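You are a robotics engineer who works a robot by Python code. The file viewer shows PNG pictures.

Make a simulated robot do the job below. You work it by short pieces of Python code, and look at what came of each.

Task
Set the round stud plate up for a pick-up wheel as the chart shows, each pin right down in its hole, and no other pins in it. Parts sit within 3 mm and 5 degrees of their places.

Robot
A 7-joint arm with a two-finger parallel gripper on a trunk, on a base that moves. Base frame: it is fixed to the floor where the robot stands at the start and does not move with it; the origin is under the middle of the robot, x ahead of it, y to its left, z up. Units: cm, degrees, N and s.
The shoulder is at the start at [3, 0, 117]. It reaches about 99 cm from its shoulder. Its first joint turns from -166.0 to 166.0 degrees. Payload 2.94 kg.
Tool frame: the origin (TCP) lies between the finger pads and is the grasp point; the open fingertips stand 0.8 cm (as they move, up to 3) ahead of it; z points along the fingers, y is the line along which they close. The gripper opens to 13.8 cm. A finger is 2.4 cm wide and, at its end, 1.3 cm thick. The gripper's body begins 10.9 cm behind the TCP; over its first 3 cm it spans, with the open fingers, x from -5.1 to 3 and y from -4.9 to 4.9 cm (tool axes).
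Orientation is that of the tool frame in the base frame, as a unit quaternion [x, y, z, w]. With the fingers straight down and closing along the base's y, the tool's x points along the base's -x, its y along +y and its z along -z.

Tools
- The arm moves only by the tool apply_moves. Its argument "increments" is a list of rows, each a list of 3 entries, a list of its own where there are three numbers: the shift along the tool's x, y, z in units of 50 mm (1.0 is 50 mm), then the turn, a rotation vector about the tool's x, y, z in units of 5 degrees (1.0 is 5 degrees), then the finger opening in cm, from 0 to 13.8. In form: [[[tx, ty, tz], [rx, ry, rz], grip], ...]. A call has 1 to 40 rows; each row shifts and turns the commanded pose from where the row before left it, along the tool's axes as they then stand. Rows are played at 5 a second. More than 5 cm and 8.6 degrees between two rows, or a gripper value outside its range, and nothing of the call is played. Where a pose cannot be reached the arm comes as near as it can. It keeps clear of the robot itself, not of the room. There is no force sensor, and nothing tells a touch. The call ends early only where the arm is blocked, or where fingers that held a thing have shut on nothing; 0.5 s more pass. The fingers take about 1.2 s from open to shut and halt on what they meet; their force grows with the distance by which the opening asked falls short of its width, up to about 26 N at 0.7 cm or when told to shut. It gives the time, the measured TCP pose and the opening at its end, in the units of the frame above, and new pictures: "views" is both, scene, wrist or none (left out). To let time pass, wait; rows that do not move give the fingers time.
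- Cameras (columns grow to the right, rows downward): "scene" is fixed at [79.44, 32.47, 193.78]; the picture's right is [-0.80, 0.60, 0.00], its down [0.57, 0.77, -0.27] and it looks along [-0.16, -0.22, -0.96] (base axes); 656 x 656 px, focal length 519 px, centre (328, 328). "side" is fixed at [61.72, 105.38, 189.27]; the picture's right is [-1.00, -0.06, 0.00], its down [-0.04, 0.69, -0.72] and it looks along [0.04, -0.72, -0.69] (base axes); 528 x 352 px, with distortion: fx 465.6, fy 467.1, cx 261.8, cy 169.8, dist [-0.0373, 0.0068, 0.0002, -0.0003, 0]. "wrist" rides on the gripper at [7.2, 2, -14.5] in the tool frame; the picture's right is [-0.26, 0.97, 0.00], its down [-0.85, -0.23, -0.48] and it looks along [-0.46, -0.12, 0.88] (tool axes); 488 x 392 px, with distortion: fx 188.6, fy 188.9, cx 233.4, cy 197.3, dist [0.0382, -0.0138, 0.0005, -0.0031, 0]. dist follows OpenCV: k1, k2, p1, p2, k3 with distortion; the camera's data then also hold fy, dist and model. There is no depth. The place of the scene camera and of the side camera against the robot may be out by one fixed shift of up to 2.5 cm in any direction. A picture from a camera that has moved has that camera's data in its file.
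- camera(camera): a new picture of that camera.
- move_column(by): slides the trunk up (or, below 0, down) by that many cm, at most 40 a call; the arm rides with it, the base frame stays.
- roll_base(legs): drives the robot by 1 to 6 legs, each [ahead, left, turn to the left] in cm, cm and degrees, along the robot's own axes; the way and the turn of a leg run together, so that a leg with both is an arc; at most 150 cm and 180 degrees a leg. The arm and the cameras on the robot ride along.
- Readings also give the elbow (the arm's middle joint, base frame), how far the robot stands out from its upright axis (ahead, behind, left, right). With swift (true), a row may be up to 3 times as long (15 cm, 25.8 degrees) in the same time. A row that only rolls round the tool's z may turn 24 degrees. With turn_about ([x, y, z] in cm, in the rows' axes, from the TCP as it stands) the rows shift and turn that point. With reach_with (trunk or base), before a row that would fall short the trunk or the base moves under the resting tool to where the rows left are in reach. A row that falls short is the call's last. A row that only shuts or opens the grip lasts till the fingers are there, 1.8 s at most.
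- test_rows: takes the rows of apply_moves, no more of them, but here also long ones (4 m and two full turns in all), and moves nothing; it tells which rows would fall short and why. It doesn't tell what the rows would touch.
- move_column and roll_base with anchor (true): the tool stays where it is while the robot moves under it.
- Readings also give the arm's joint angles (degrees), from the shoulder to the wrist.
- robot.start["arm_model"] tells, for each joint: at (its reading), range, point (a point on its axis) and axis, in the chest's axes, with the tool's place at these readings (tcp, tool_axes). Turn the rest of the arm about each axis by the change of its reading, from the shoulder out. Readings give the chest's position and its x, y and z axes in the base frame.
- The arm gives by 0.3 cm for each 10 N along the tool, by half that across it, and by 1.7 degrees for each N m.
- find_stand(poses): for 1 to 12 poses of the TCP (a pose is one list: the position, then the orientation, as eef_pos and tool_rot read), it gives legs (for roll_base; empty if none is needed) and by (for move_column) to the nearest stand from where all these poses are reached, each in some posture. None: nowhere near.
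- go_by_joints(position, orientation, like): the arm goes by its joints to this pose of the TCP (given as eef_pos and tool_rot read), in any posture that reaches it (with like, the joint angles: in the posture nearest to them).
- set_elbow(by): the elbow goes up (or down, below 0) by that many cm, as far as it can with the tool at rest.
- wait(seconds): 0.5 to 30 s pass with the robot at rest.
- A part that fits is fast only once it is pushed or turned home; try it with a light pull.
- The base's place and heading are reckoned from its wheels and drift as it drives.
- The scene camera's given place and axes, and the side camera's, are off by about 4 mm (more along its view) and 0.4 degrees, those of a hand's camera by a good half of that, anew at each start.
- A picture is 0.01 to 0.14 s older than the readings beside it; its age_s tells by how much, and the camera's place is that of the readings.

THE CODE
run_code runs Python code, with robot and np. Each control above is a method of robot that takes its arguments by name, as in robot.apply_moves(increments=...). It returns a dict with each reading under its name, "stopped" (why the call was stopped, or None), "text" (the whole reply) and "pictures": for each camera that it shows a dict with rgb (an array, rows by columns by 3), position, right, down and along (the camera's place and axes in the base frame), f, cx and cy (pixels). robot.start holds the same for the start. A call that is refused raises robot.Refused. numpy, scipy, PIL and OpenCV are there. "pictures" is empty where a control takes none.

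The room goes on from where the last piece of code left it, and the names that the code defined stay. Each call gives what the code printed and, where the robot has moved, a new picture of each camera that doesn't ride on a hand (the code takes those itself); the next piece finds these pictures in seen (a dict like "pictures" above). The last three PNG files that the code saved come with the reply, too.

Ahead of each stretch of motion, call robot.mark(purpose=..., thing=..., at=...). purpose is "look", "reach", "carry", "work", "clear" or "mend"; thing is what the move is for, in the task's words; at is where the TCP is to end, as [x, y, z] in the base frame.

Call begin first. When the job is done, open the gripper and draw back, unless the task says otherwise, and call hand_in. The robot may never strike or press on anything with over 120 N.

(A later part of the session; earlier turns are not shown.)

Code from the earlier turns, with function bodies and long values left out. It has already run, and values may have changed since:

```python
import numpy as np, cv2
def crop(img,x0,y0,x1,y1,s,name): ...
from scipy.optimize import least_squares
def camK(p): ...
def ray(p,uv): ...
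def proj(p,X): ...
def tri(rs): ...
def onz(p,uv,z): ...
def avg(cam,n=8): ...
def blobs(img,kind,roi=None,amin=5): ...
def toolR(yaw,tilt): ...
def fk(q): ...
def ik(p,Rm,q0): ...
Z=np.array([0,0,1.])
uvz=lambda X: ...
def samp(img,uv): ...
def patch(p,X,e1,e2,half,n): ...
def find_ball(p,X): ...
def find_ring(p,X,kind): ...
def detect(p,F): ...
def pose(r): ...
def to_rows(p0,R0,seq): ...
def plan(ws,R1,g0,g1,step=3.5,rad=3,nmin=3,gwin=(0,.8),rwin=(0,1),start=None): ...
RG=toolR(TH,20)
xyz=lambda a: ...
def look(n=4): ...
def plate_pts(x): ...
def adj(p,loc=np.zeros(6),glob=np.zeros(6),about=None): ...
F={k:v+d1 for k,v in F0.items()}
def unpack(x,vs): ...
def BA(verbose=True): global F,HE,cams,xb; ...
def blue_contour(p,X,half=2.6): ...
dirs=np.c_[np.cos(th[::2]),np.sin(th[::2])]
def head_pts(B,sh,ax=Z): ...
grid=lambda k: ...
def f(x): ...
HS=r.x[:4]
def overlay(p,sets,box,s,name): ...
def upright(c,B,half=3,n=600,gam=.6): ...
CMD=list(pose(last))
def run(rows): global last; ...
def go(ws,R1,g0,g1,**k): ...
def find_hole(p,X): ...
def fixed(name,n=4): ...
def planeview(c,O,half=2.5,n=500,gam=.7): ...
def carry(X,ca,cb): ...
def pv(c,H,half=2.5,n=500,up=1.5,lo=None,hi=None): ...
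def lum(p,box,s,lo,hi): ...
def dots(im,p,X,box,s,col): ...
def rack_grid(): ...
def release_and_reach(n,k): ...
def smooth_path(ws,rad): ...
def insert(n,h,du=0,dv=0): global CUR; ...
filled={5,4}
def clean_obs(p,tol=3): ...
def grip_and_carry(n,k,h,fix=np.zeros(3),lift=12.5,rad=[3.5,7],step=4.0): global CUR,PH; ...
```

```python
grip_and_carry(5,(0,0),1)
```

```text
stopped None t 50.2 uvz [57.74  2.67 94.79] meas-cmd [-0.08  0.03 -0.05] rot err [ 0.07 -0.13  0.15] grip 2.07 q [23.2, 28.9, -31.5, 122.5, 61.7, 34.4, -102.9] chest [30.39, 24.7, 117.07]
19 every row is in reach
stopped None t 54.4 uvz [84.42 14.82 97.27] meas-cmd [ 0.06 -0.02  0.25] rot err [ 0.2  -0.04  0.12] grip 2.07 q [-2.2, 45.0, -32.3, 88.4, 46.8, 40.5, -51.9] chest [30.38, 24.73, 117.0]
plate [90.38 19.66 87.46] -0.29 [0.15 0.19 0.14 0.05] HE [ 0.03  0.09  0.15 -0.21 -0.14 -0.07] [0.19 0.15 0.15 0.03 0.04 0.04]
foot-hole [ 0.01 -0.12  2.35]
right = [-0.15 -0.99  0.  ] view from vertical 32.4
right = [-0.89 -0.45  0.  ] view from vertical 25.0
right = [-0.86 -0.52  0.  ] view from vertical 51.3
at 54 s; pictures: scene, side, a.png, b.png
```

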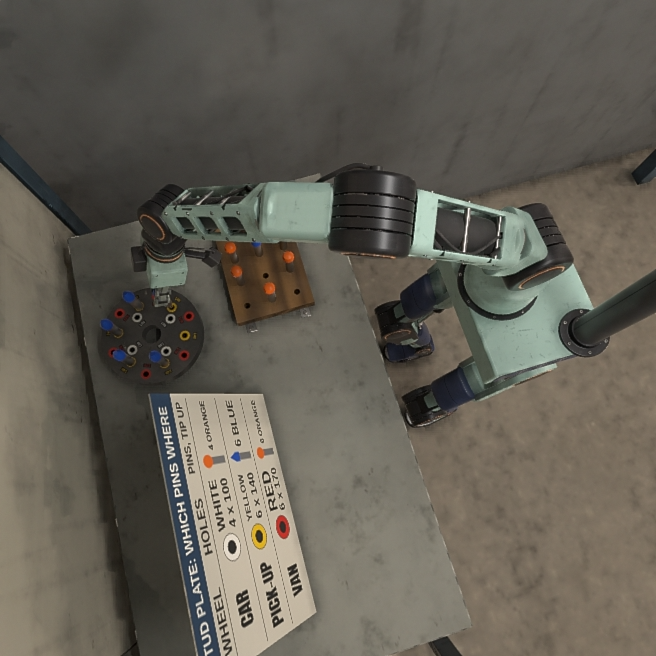

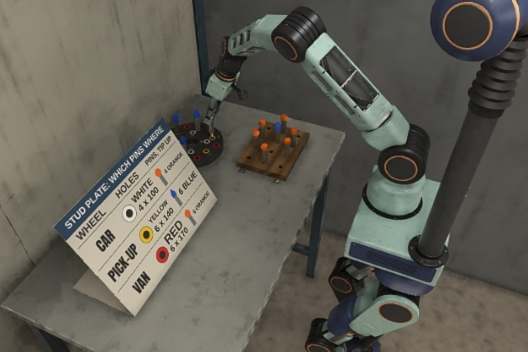

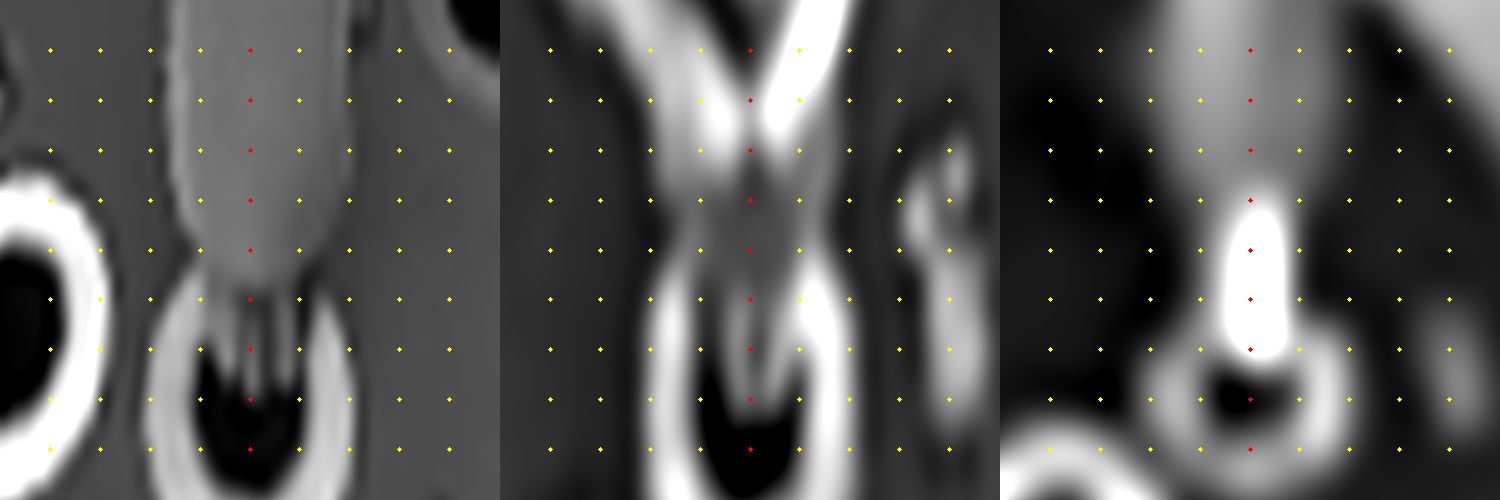

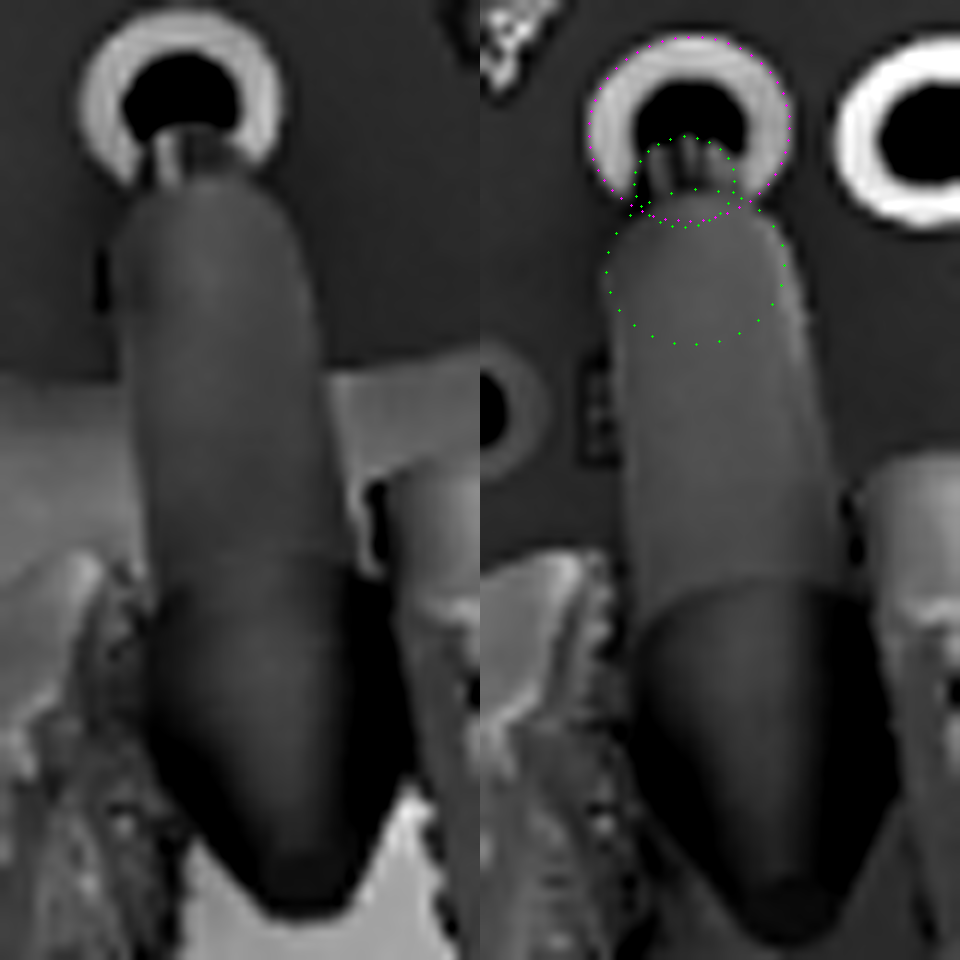

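```python
insert(5,1,du=0.01,dv=.02)
```

```text
stopped None t 55.8 uvz [84.3  15.1  94.88] meas-cmd [-0.04  0.15  0.49] rot err [ 0.01 -0.36  0.04] grip 2.07 q [-0.8, 46.7, -30.0, 89.1, 48.5, 37.6, -53.9] chest [30.27, 24.79, 117.04]
plate [90.37 19.66 87.46] -0.29 [0.15 0.19 0.14 0.05] HE [ 0.03  0.09  0.15 -0.21 -0.15 -0.07] [0.19 0.15 0.15 0.03 0.04 0.04]
foot-hole [-0.04 -0.   -0.01]
at 56 s; pictures: scene, side, a.png, b.png
```

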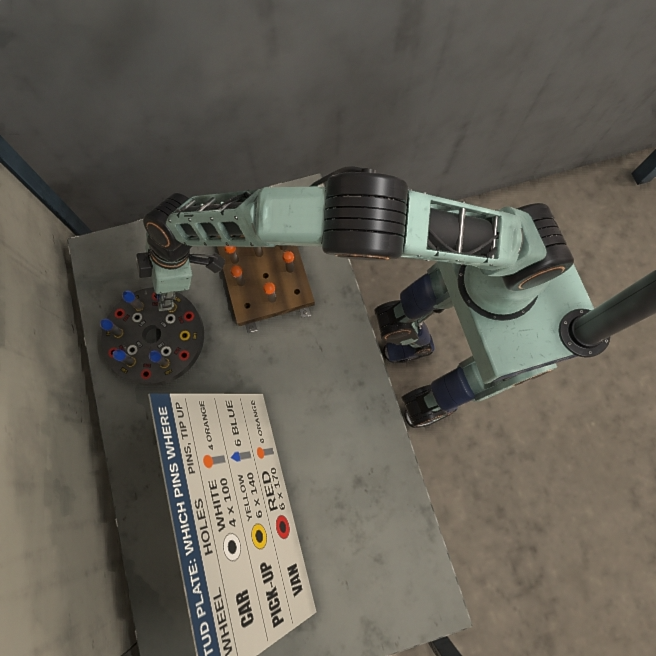

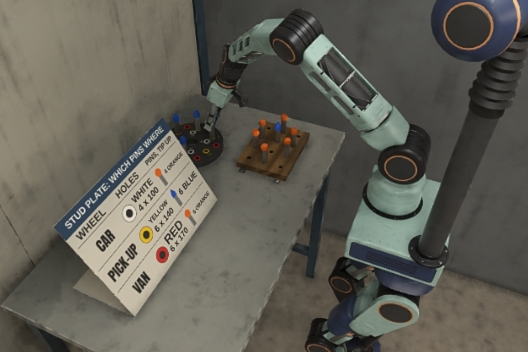

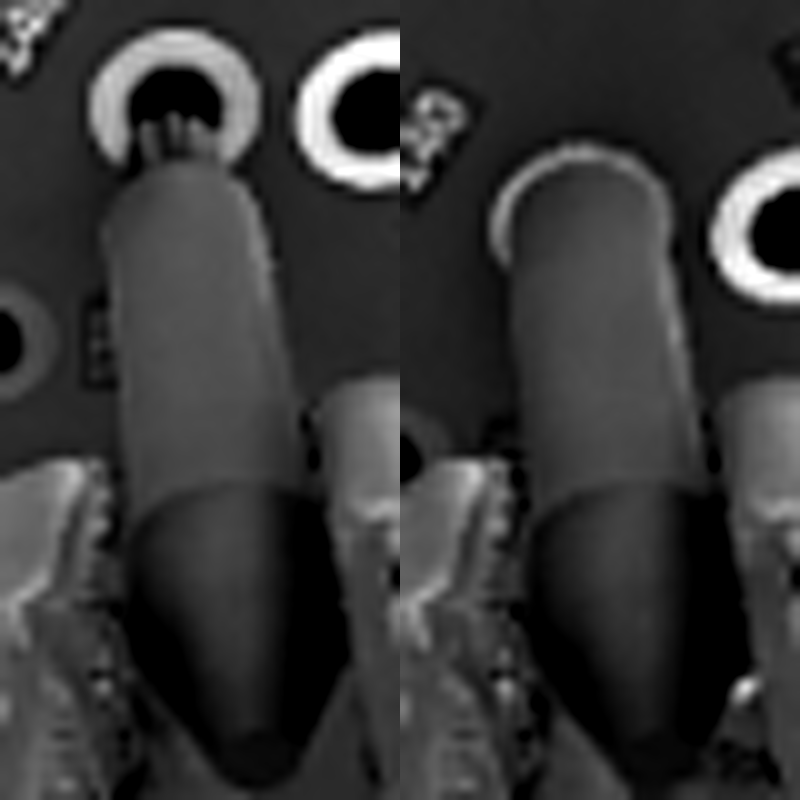

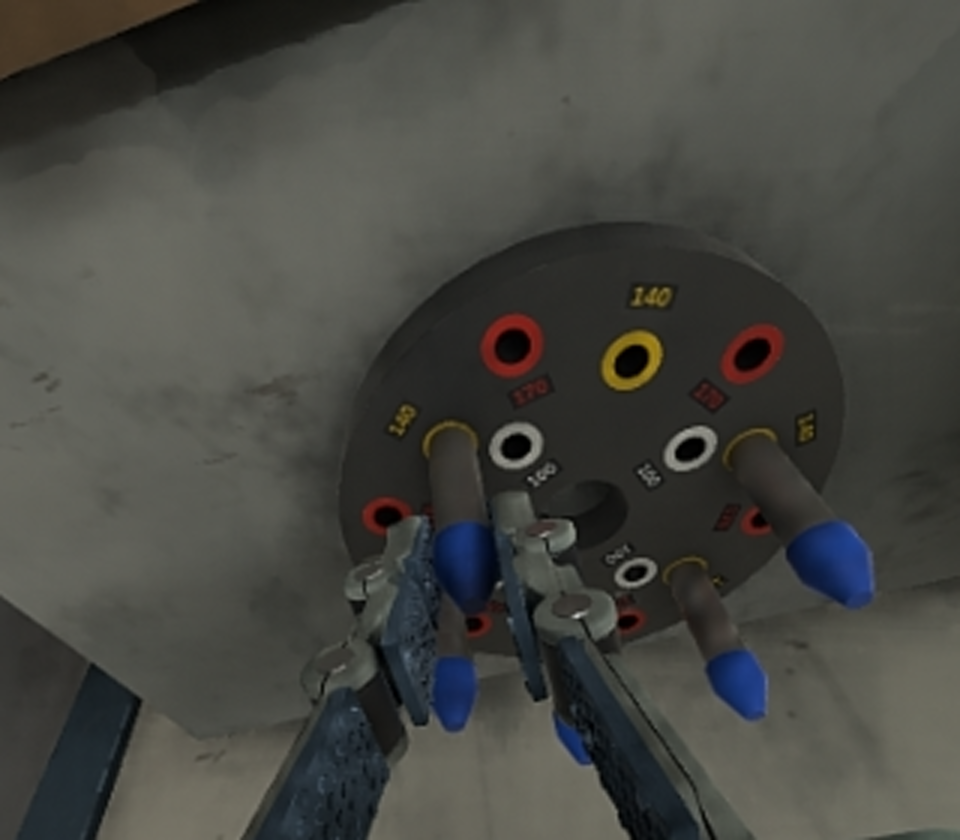

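```python
filled.add(1);OFF=xyz([.65,.18,-7.42])
release_and_reach(6,(1,1))
```

```text
stopped None t 56.5 uvz [84.32 15.16 94.83] meas-cmd [-0.02  0.21  0.19] rot err [ 0.01 -0.36  0.04] grip 3.96 q [-0.9, 46.6, -30.0, 89.3, 48.5, 37.4, -53.9] chest [30.36, 24.73, 117.07]
12 every row is in reach
stopped None t 59.5 uvz [63.31  8.27 94.95] meas-cmd [-0.04  0.06  0.09] rot err [-0.06 -0.12  0.06] grip 3.96 q [15.6, 27.9, -27.3, 122.2, 59.3, 29.2, -90.7] chest [30.36, 24.73, 117.11]
plate [90.37 19.66 87.47] -0.28 [0.15 0.19 0.14 0.05] HE [ 0.04  0.1   0.14 -0.21 -0.15 -0.07] [0.19 0.15 0.15 0.03 0.04 0.04]
hand foot - rack hole [-0.02 -0.04 -0.05]
at 60 s; pictures: scene, side, a.png
```

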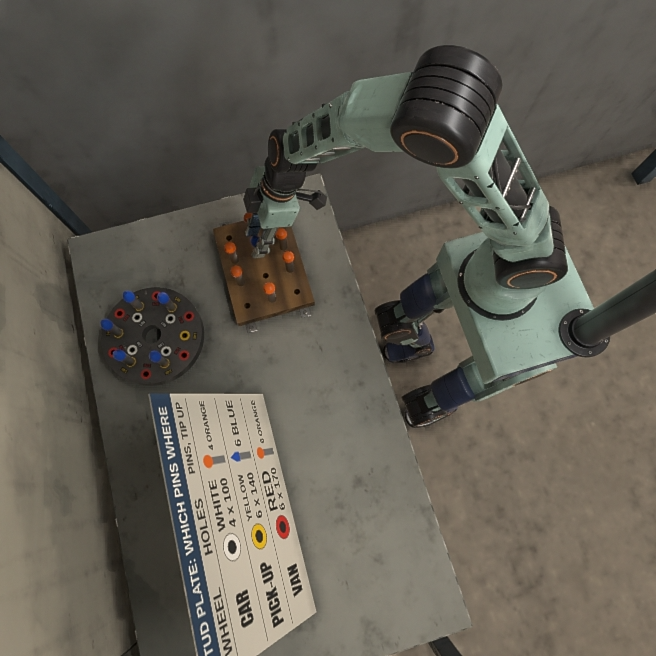

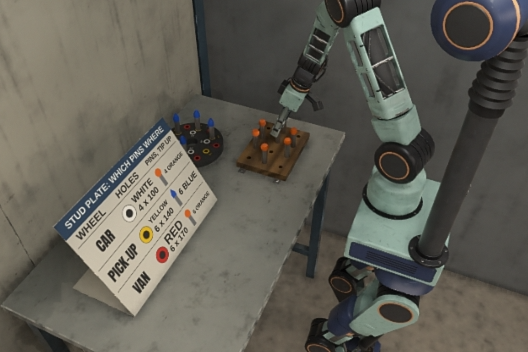

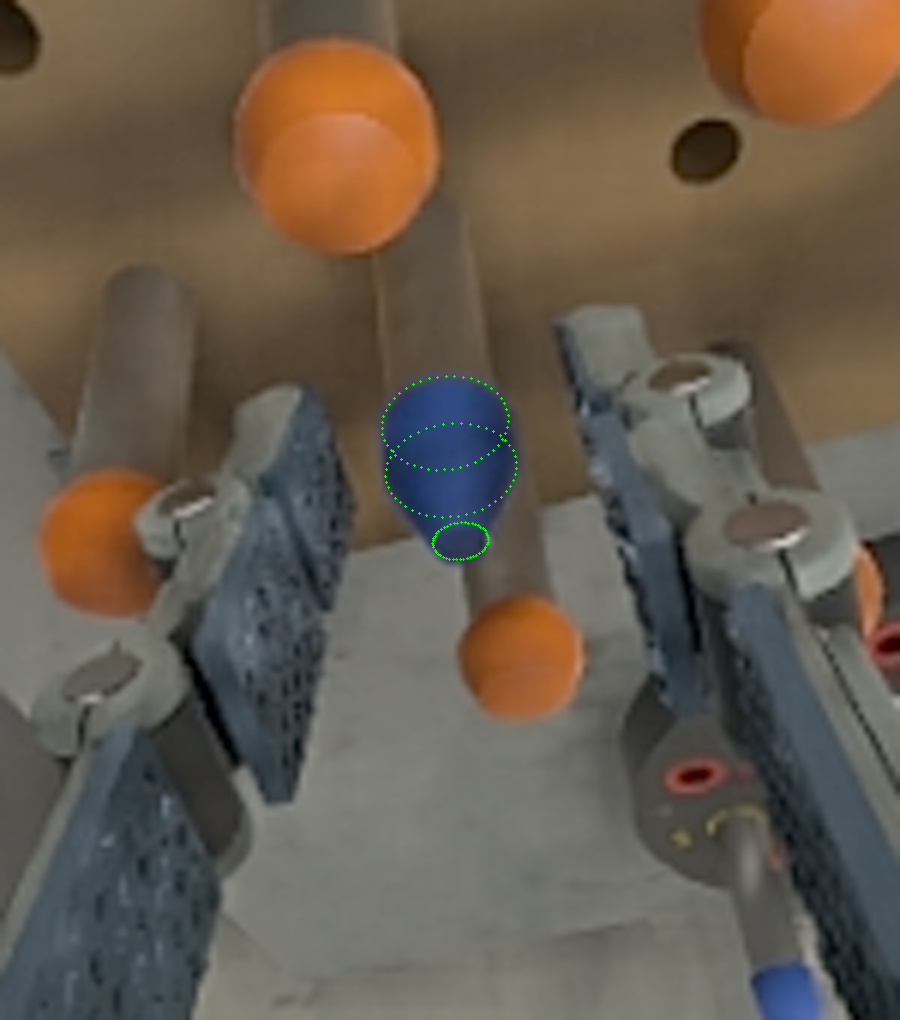

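```python
grip_and_carry(6,(1,1),2)
```

```text
stopped None t 60.5 uvz [63.31  8.26 94.95] meas-cmd [-0.04  0.05  0.09] rot err [-0.06 -0.12  0.06] grip 2.09 q [15.6, 27.9, -27.3, 122.2, 59.3, 29.2, -90.7] chest [30.37, 24.73, 117.11]
17 every row is in reach
stopped None t 64.2 uvz [83.21 21.85 97.32] meas-cmd [0.13 0.09 0.18] rot err [-0.06 -0.12  0.06] grip 2.09 q [-8.3, 40.0, -29.3, 96.0, 42.5, 34.5, -44.8] chest [30.38, 24.73, 117.12]
plate [90.37 19.66 87.47] -0.28 [0.15 0.19 0.14 0.05] HE [ 0.03  0.1   0.14 -0.21 -0.15 -0.07] [0.19 0.15 0.15 0.03 0.04 0.04]
foot-hole [ 0.05 -0.02  2.41]
right = [-0.15 -0.99  0.  ] view from vertical 32.0
right = [-0.87 -0.49  0.  ] view from vertical 21.9
right = [-0.84 -0.54  0.  ] view from vertical 49.7
at 64 s; pictures: scene, side, a.png, b.png
```

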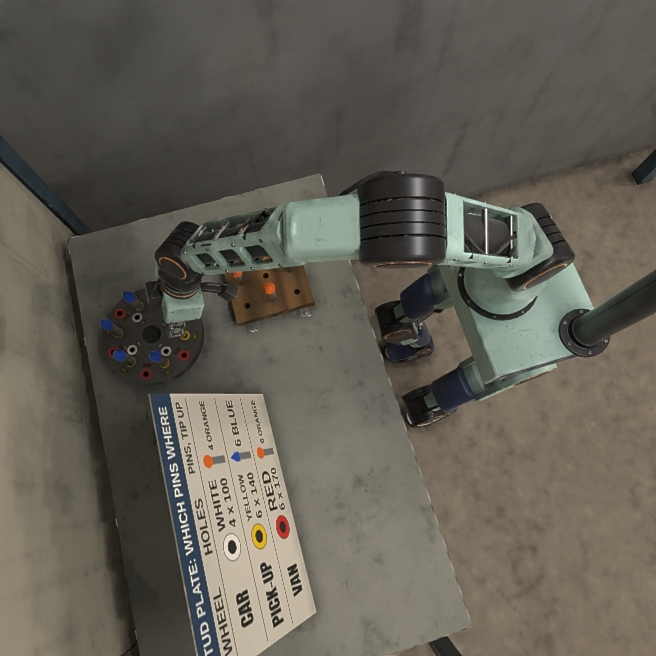

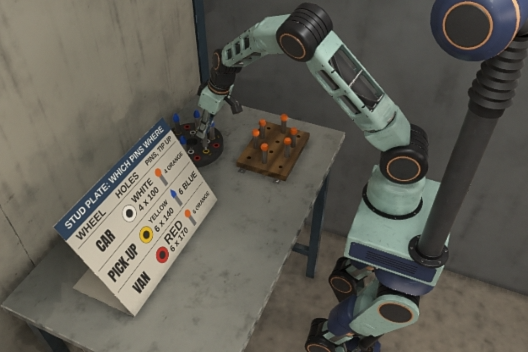

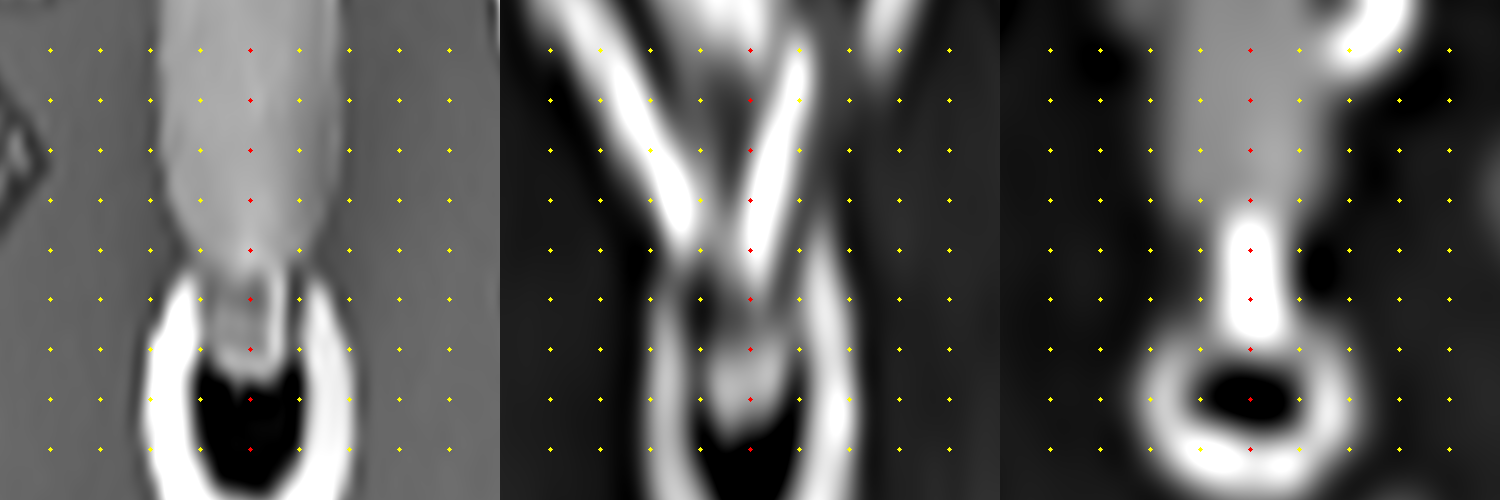

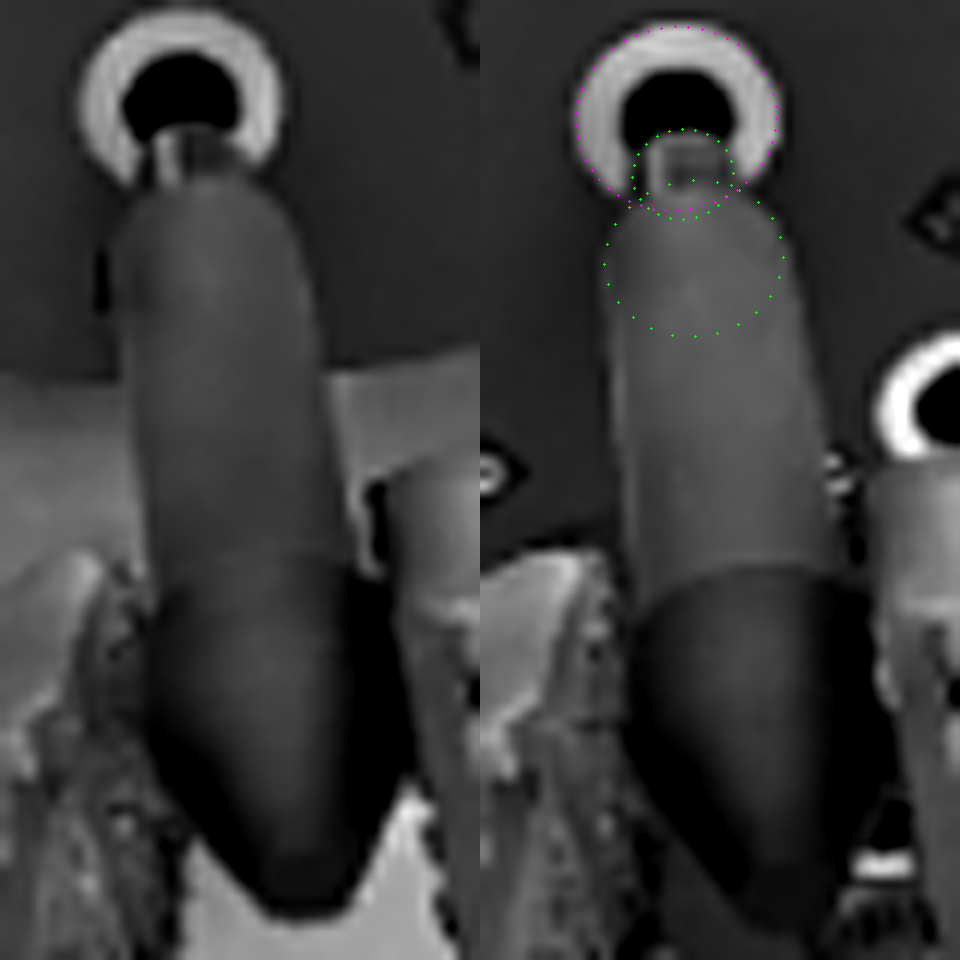

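```python
insert(6,2,du=0.0,dv=.01)
```

```text
stopped None t 65.6 uvz [83.14 21.96 94.88] meas-cmd [0.1  0.19 0.44] rot err [-0.08 -0.23  0.06] grip 2.09 q [-6.5, 41.9, -26.8, 96.7, 44.4, 31.5, -47.0] chest [30.29, 24.64, 117.08]
plate [90.37 19.66 87.47] -0.28 [0.15 0.19 0.14 0.05] HE [ 0.04  0.1   0.14 -0.21 -0.15 -0.07] [0.19 0.15 0.15 0.03 0.04 0.04]
foot-hole [-0.01  0.01 -0.04]
at 66 s; pictures: scene, side, a.png, b.png
```

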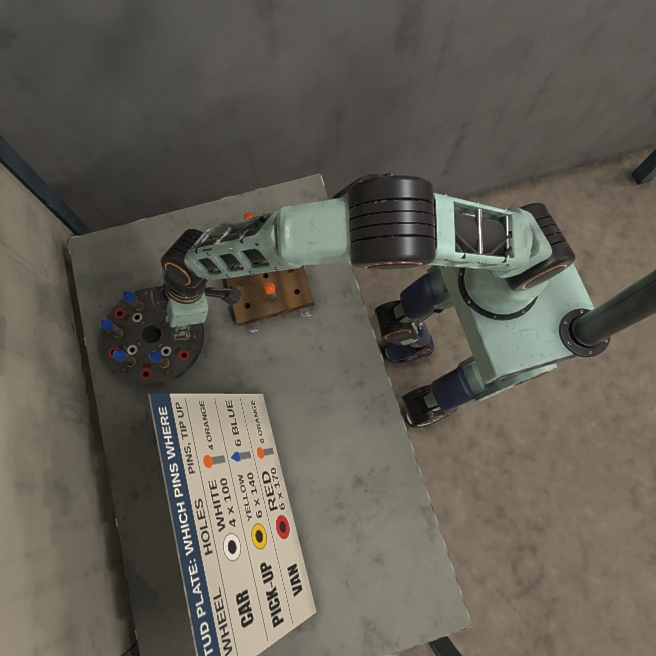

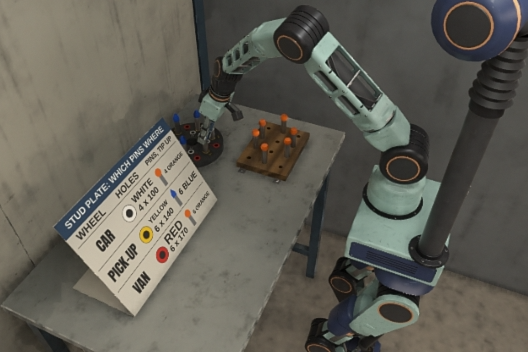

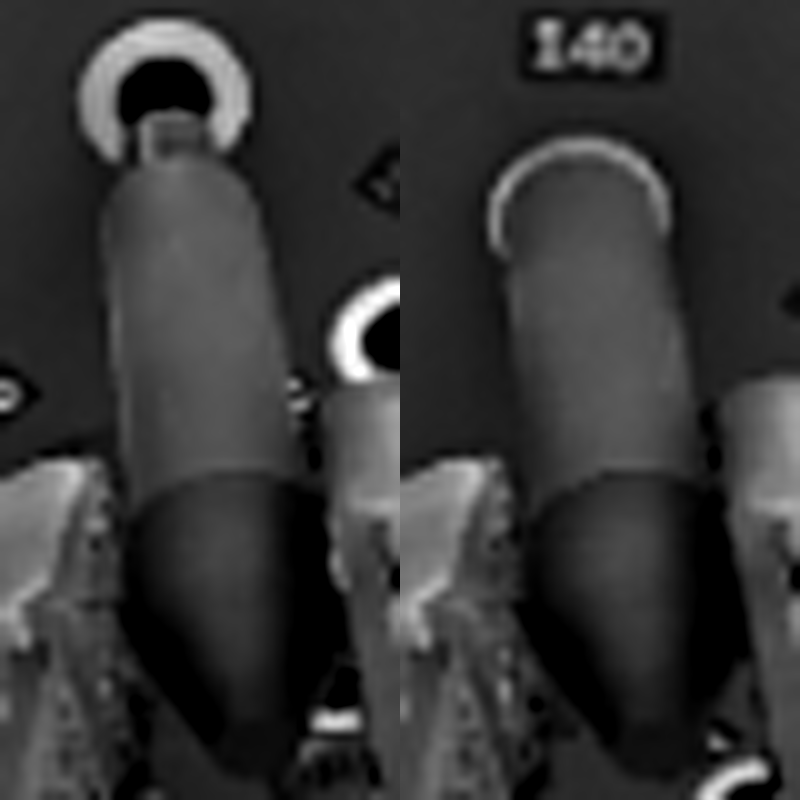

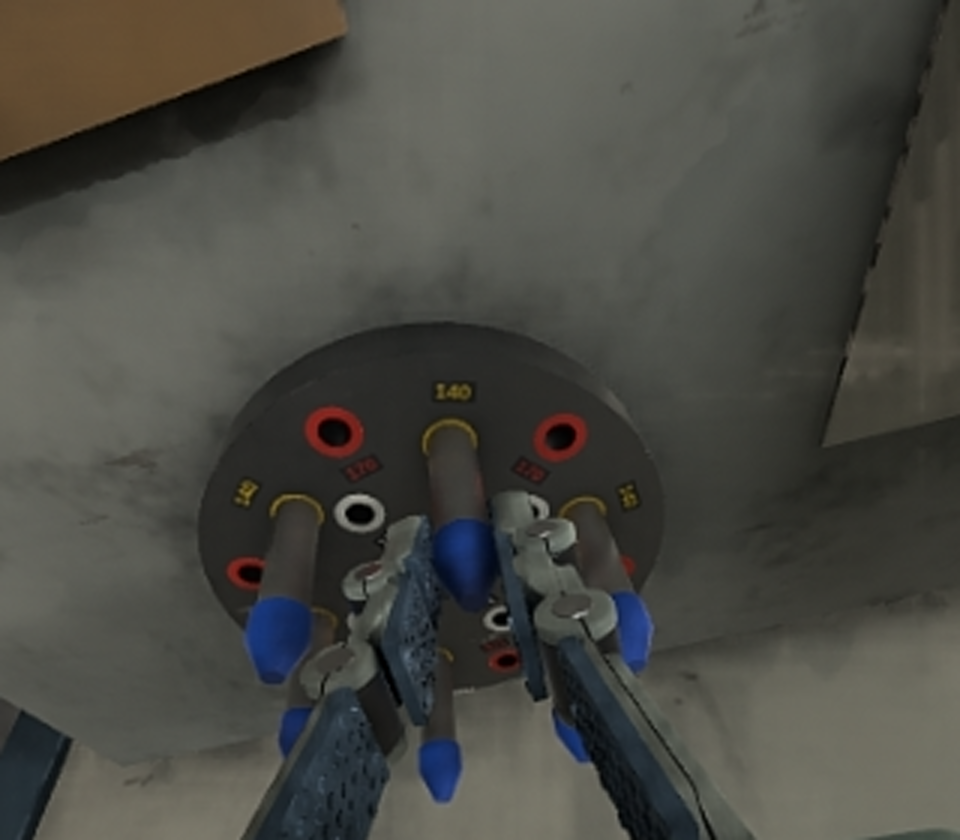

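```python
filled.add(2)
up=CMD[0]+.25*Z;T=xyz([69,19.5,112])
robot.mark(purpose='clear',thing='blue pin 6 and the stud plate',at=T.tolist())
rows=to_rows(*CMD,[(up,RG,2.9),(up,RG,4.0)])+plan([up+9*Z,T],RG,4.0,13.8,start=(up,RG),step=4,rad=4.5,gwin=(.3,1))
t=robot.test_rows(increments=rows)['text'];print(t);assert 'every row' in t
run(rows)
p=look(8);clean_obs(p);BA(False);c=cams[-1]
Sn=fixed('scene',8);Dn=fixed('side',8)
for h in range(6):
    B=F[('y',h)]+5.6*Z
    sup=[(q,(blue_contour(q,B+Z,2.2)@dirs.T).max(0)) for q in (c,Sn,Dn)]
    r=least_squares(lambda x:np.concatenate([(proj(q,head_pts(B+x,HS))@dirs.T).max(0)-s for q,s in sup]),np.zeros(3),loss='soft_l1',f_scale=.3)
    print(h,'head off its seated place (cm)',uvz(r.x),'lean about',round(np.degrees(np.hypot(*r.x[:2])/6.6),1),'fit',round(r.fun.std(),2))
crop(p['rgb'],150,130,330,280,6,'a.png');crop(Sn['rgb'],80,180,340,400,4,'b.png');crop(Dn['rgb'],150,90,330,200,6,'c.png')
```

```text
every row is in reach
stopped None t 68.7 uvz [ 69.07  19.47 112.12] meas-cmd [ 0.07 -0.03  0.12] rot err [-0.12  0.15  0.16] grip 13.77 q [-18.9, 8.9, -43.2, 113.7, 20.7, 43.1, -36.1] chest [30.28, 24.74, 117.14]
plate [90.37 19.66 87.48] -0.29 [0.15 0.19 0.14 0.05] HE [ 0.04  0.11  0.14 -0.21 -0.15 -0.07] [0.19 0.15 0.15 0.03 0.04 0.04]
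0 head off its seated place (cm) [-0.1   0.06 -0.12] lean about 1.0 fit 0.24
1 head off its seated place (cm) [ 0.    0.05 -0.19] lean about 0.4 fit 0.32
2 head off its seated place (cm) [-0.05  0.09 -0.12] lean about 0.8 fit 0.23
3 head off its seated place (cm) [-0.11  0.   -0.07] lean about 1.0 fit 0.24
4 head off its seated place (cm) [-0.03  0.08 -0.13] lean about 0.8 fit 2.1
5 head off its seated place (cm) [-0.11  0.05 -0.09] lean about 1.0 fit 0.19
at 69 s; pictures: scene, side, a.png, b.png, c.png
```

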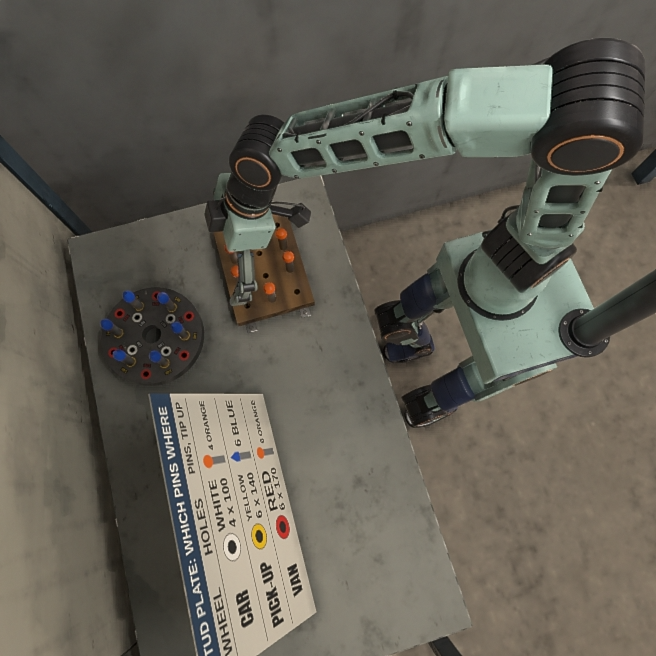

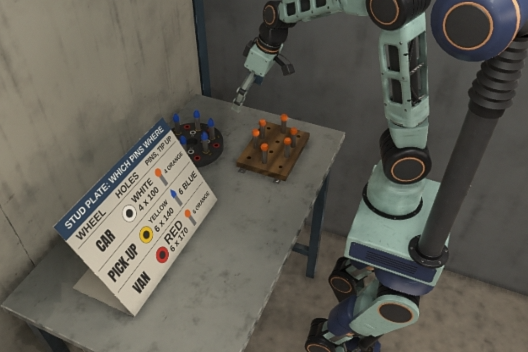

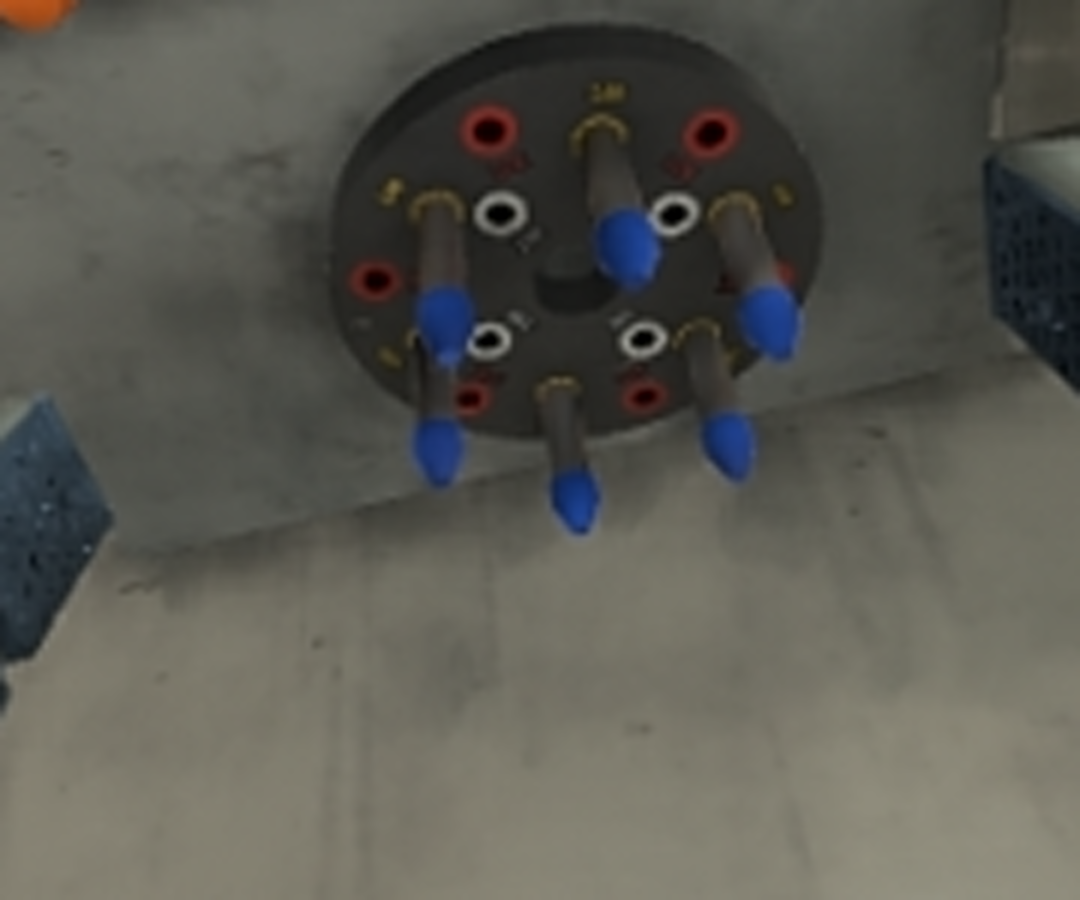

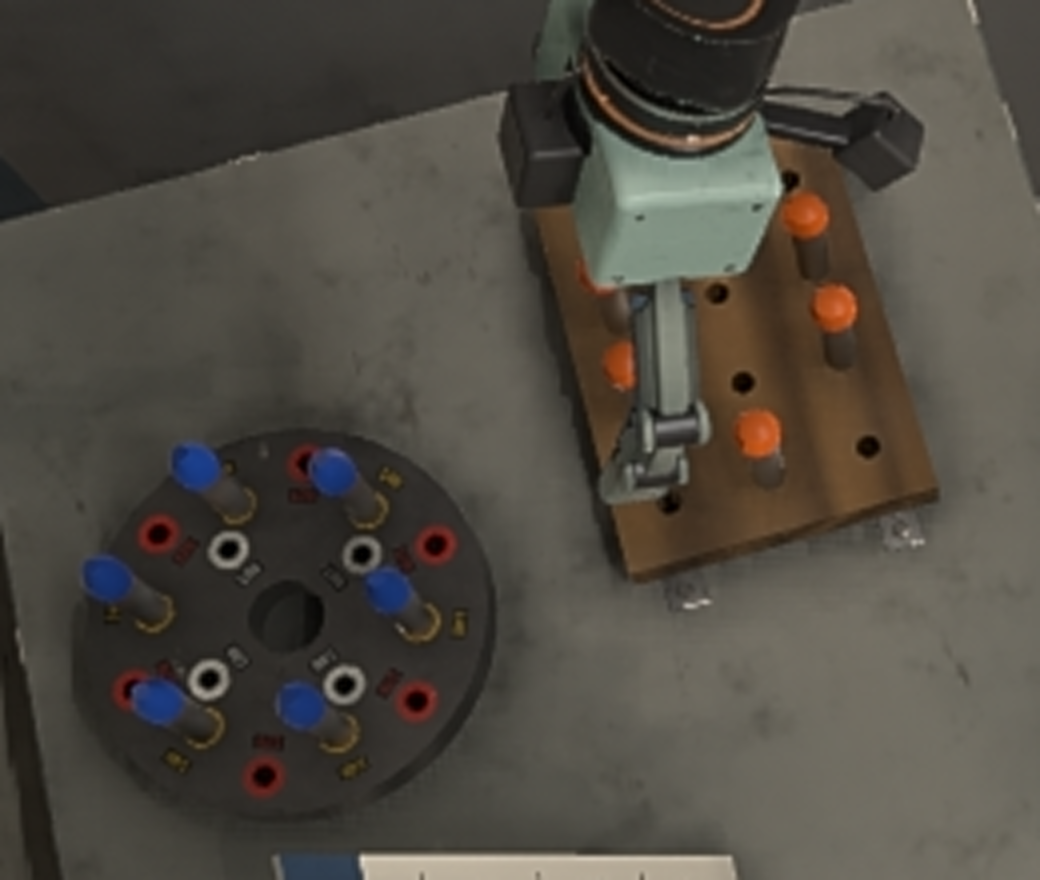

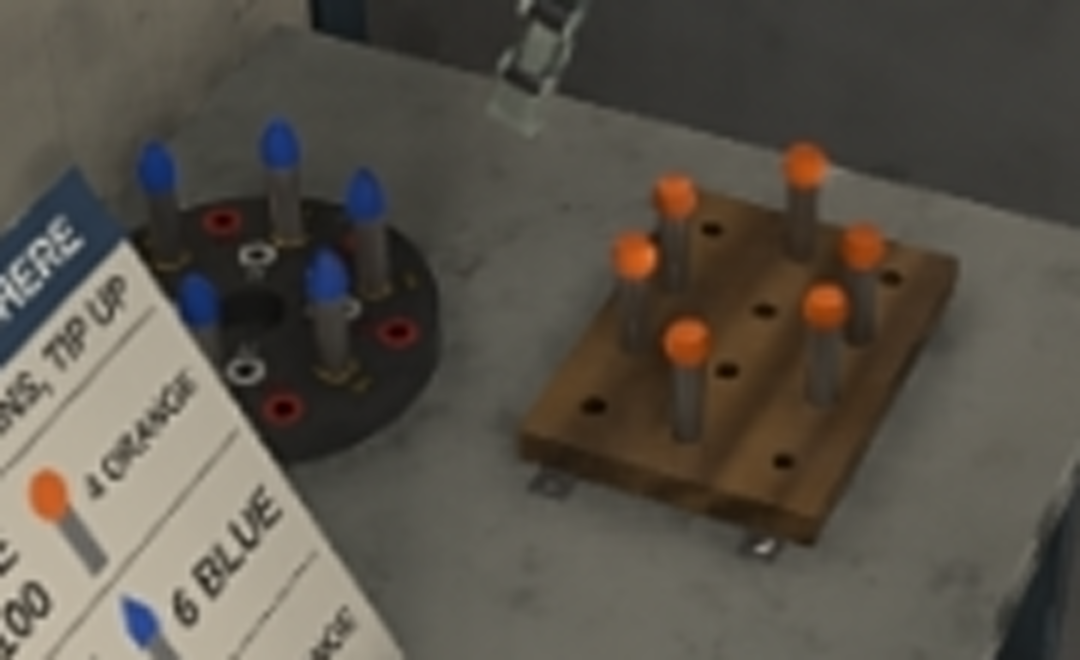

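Request:
hand_in()

```text
Handed in.
```

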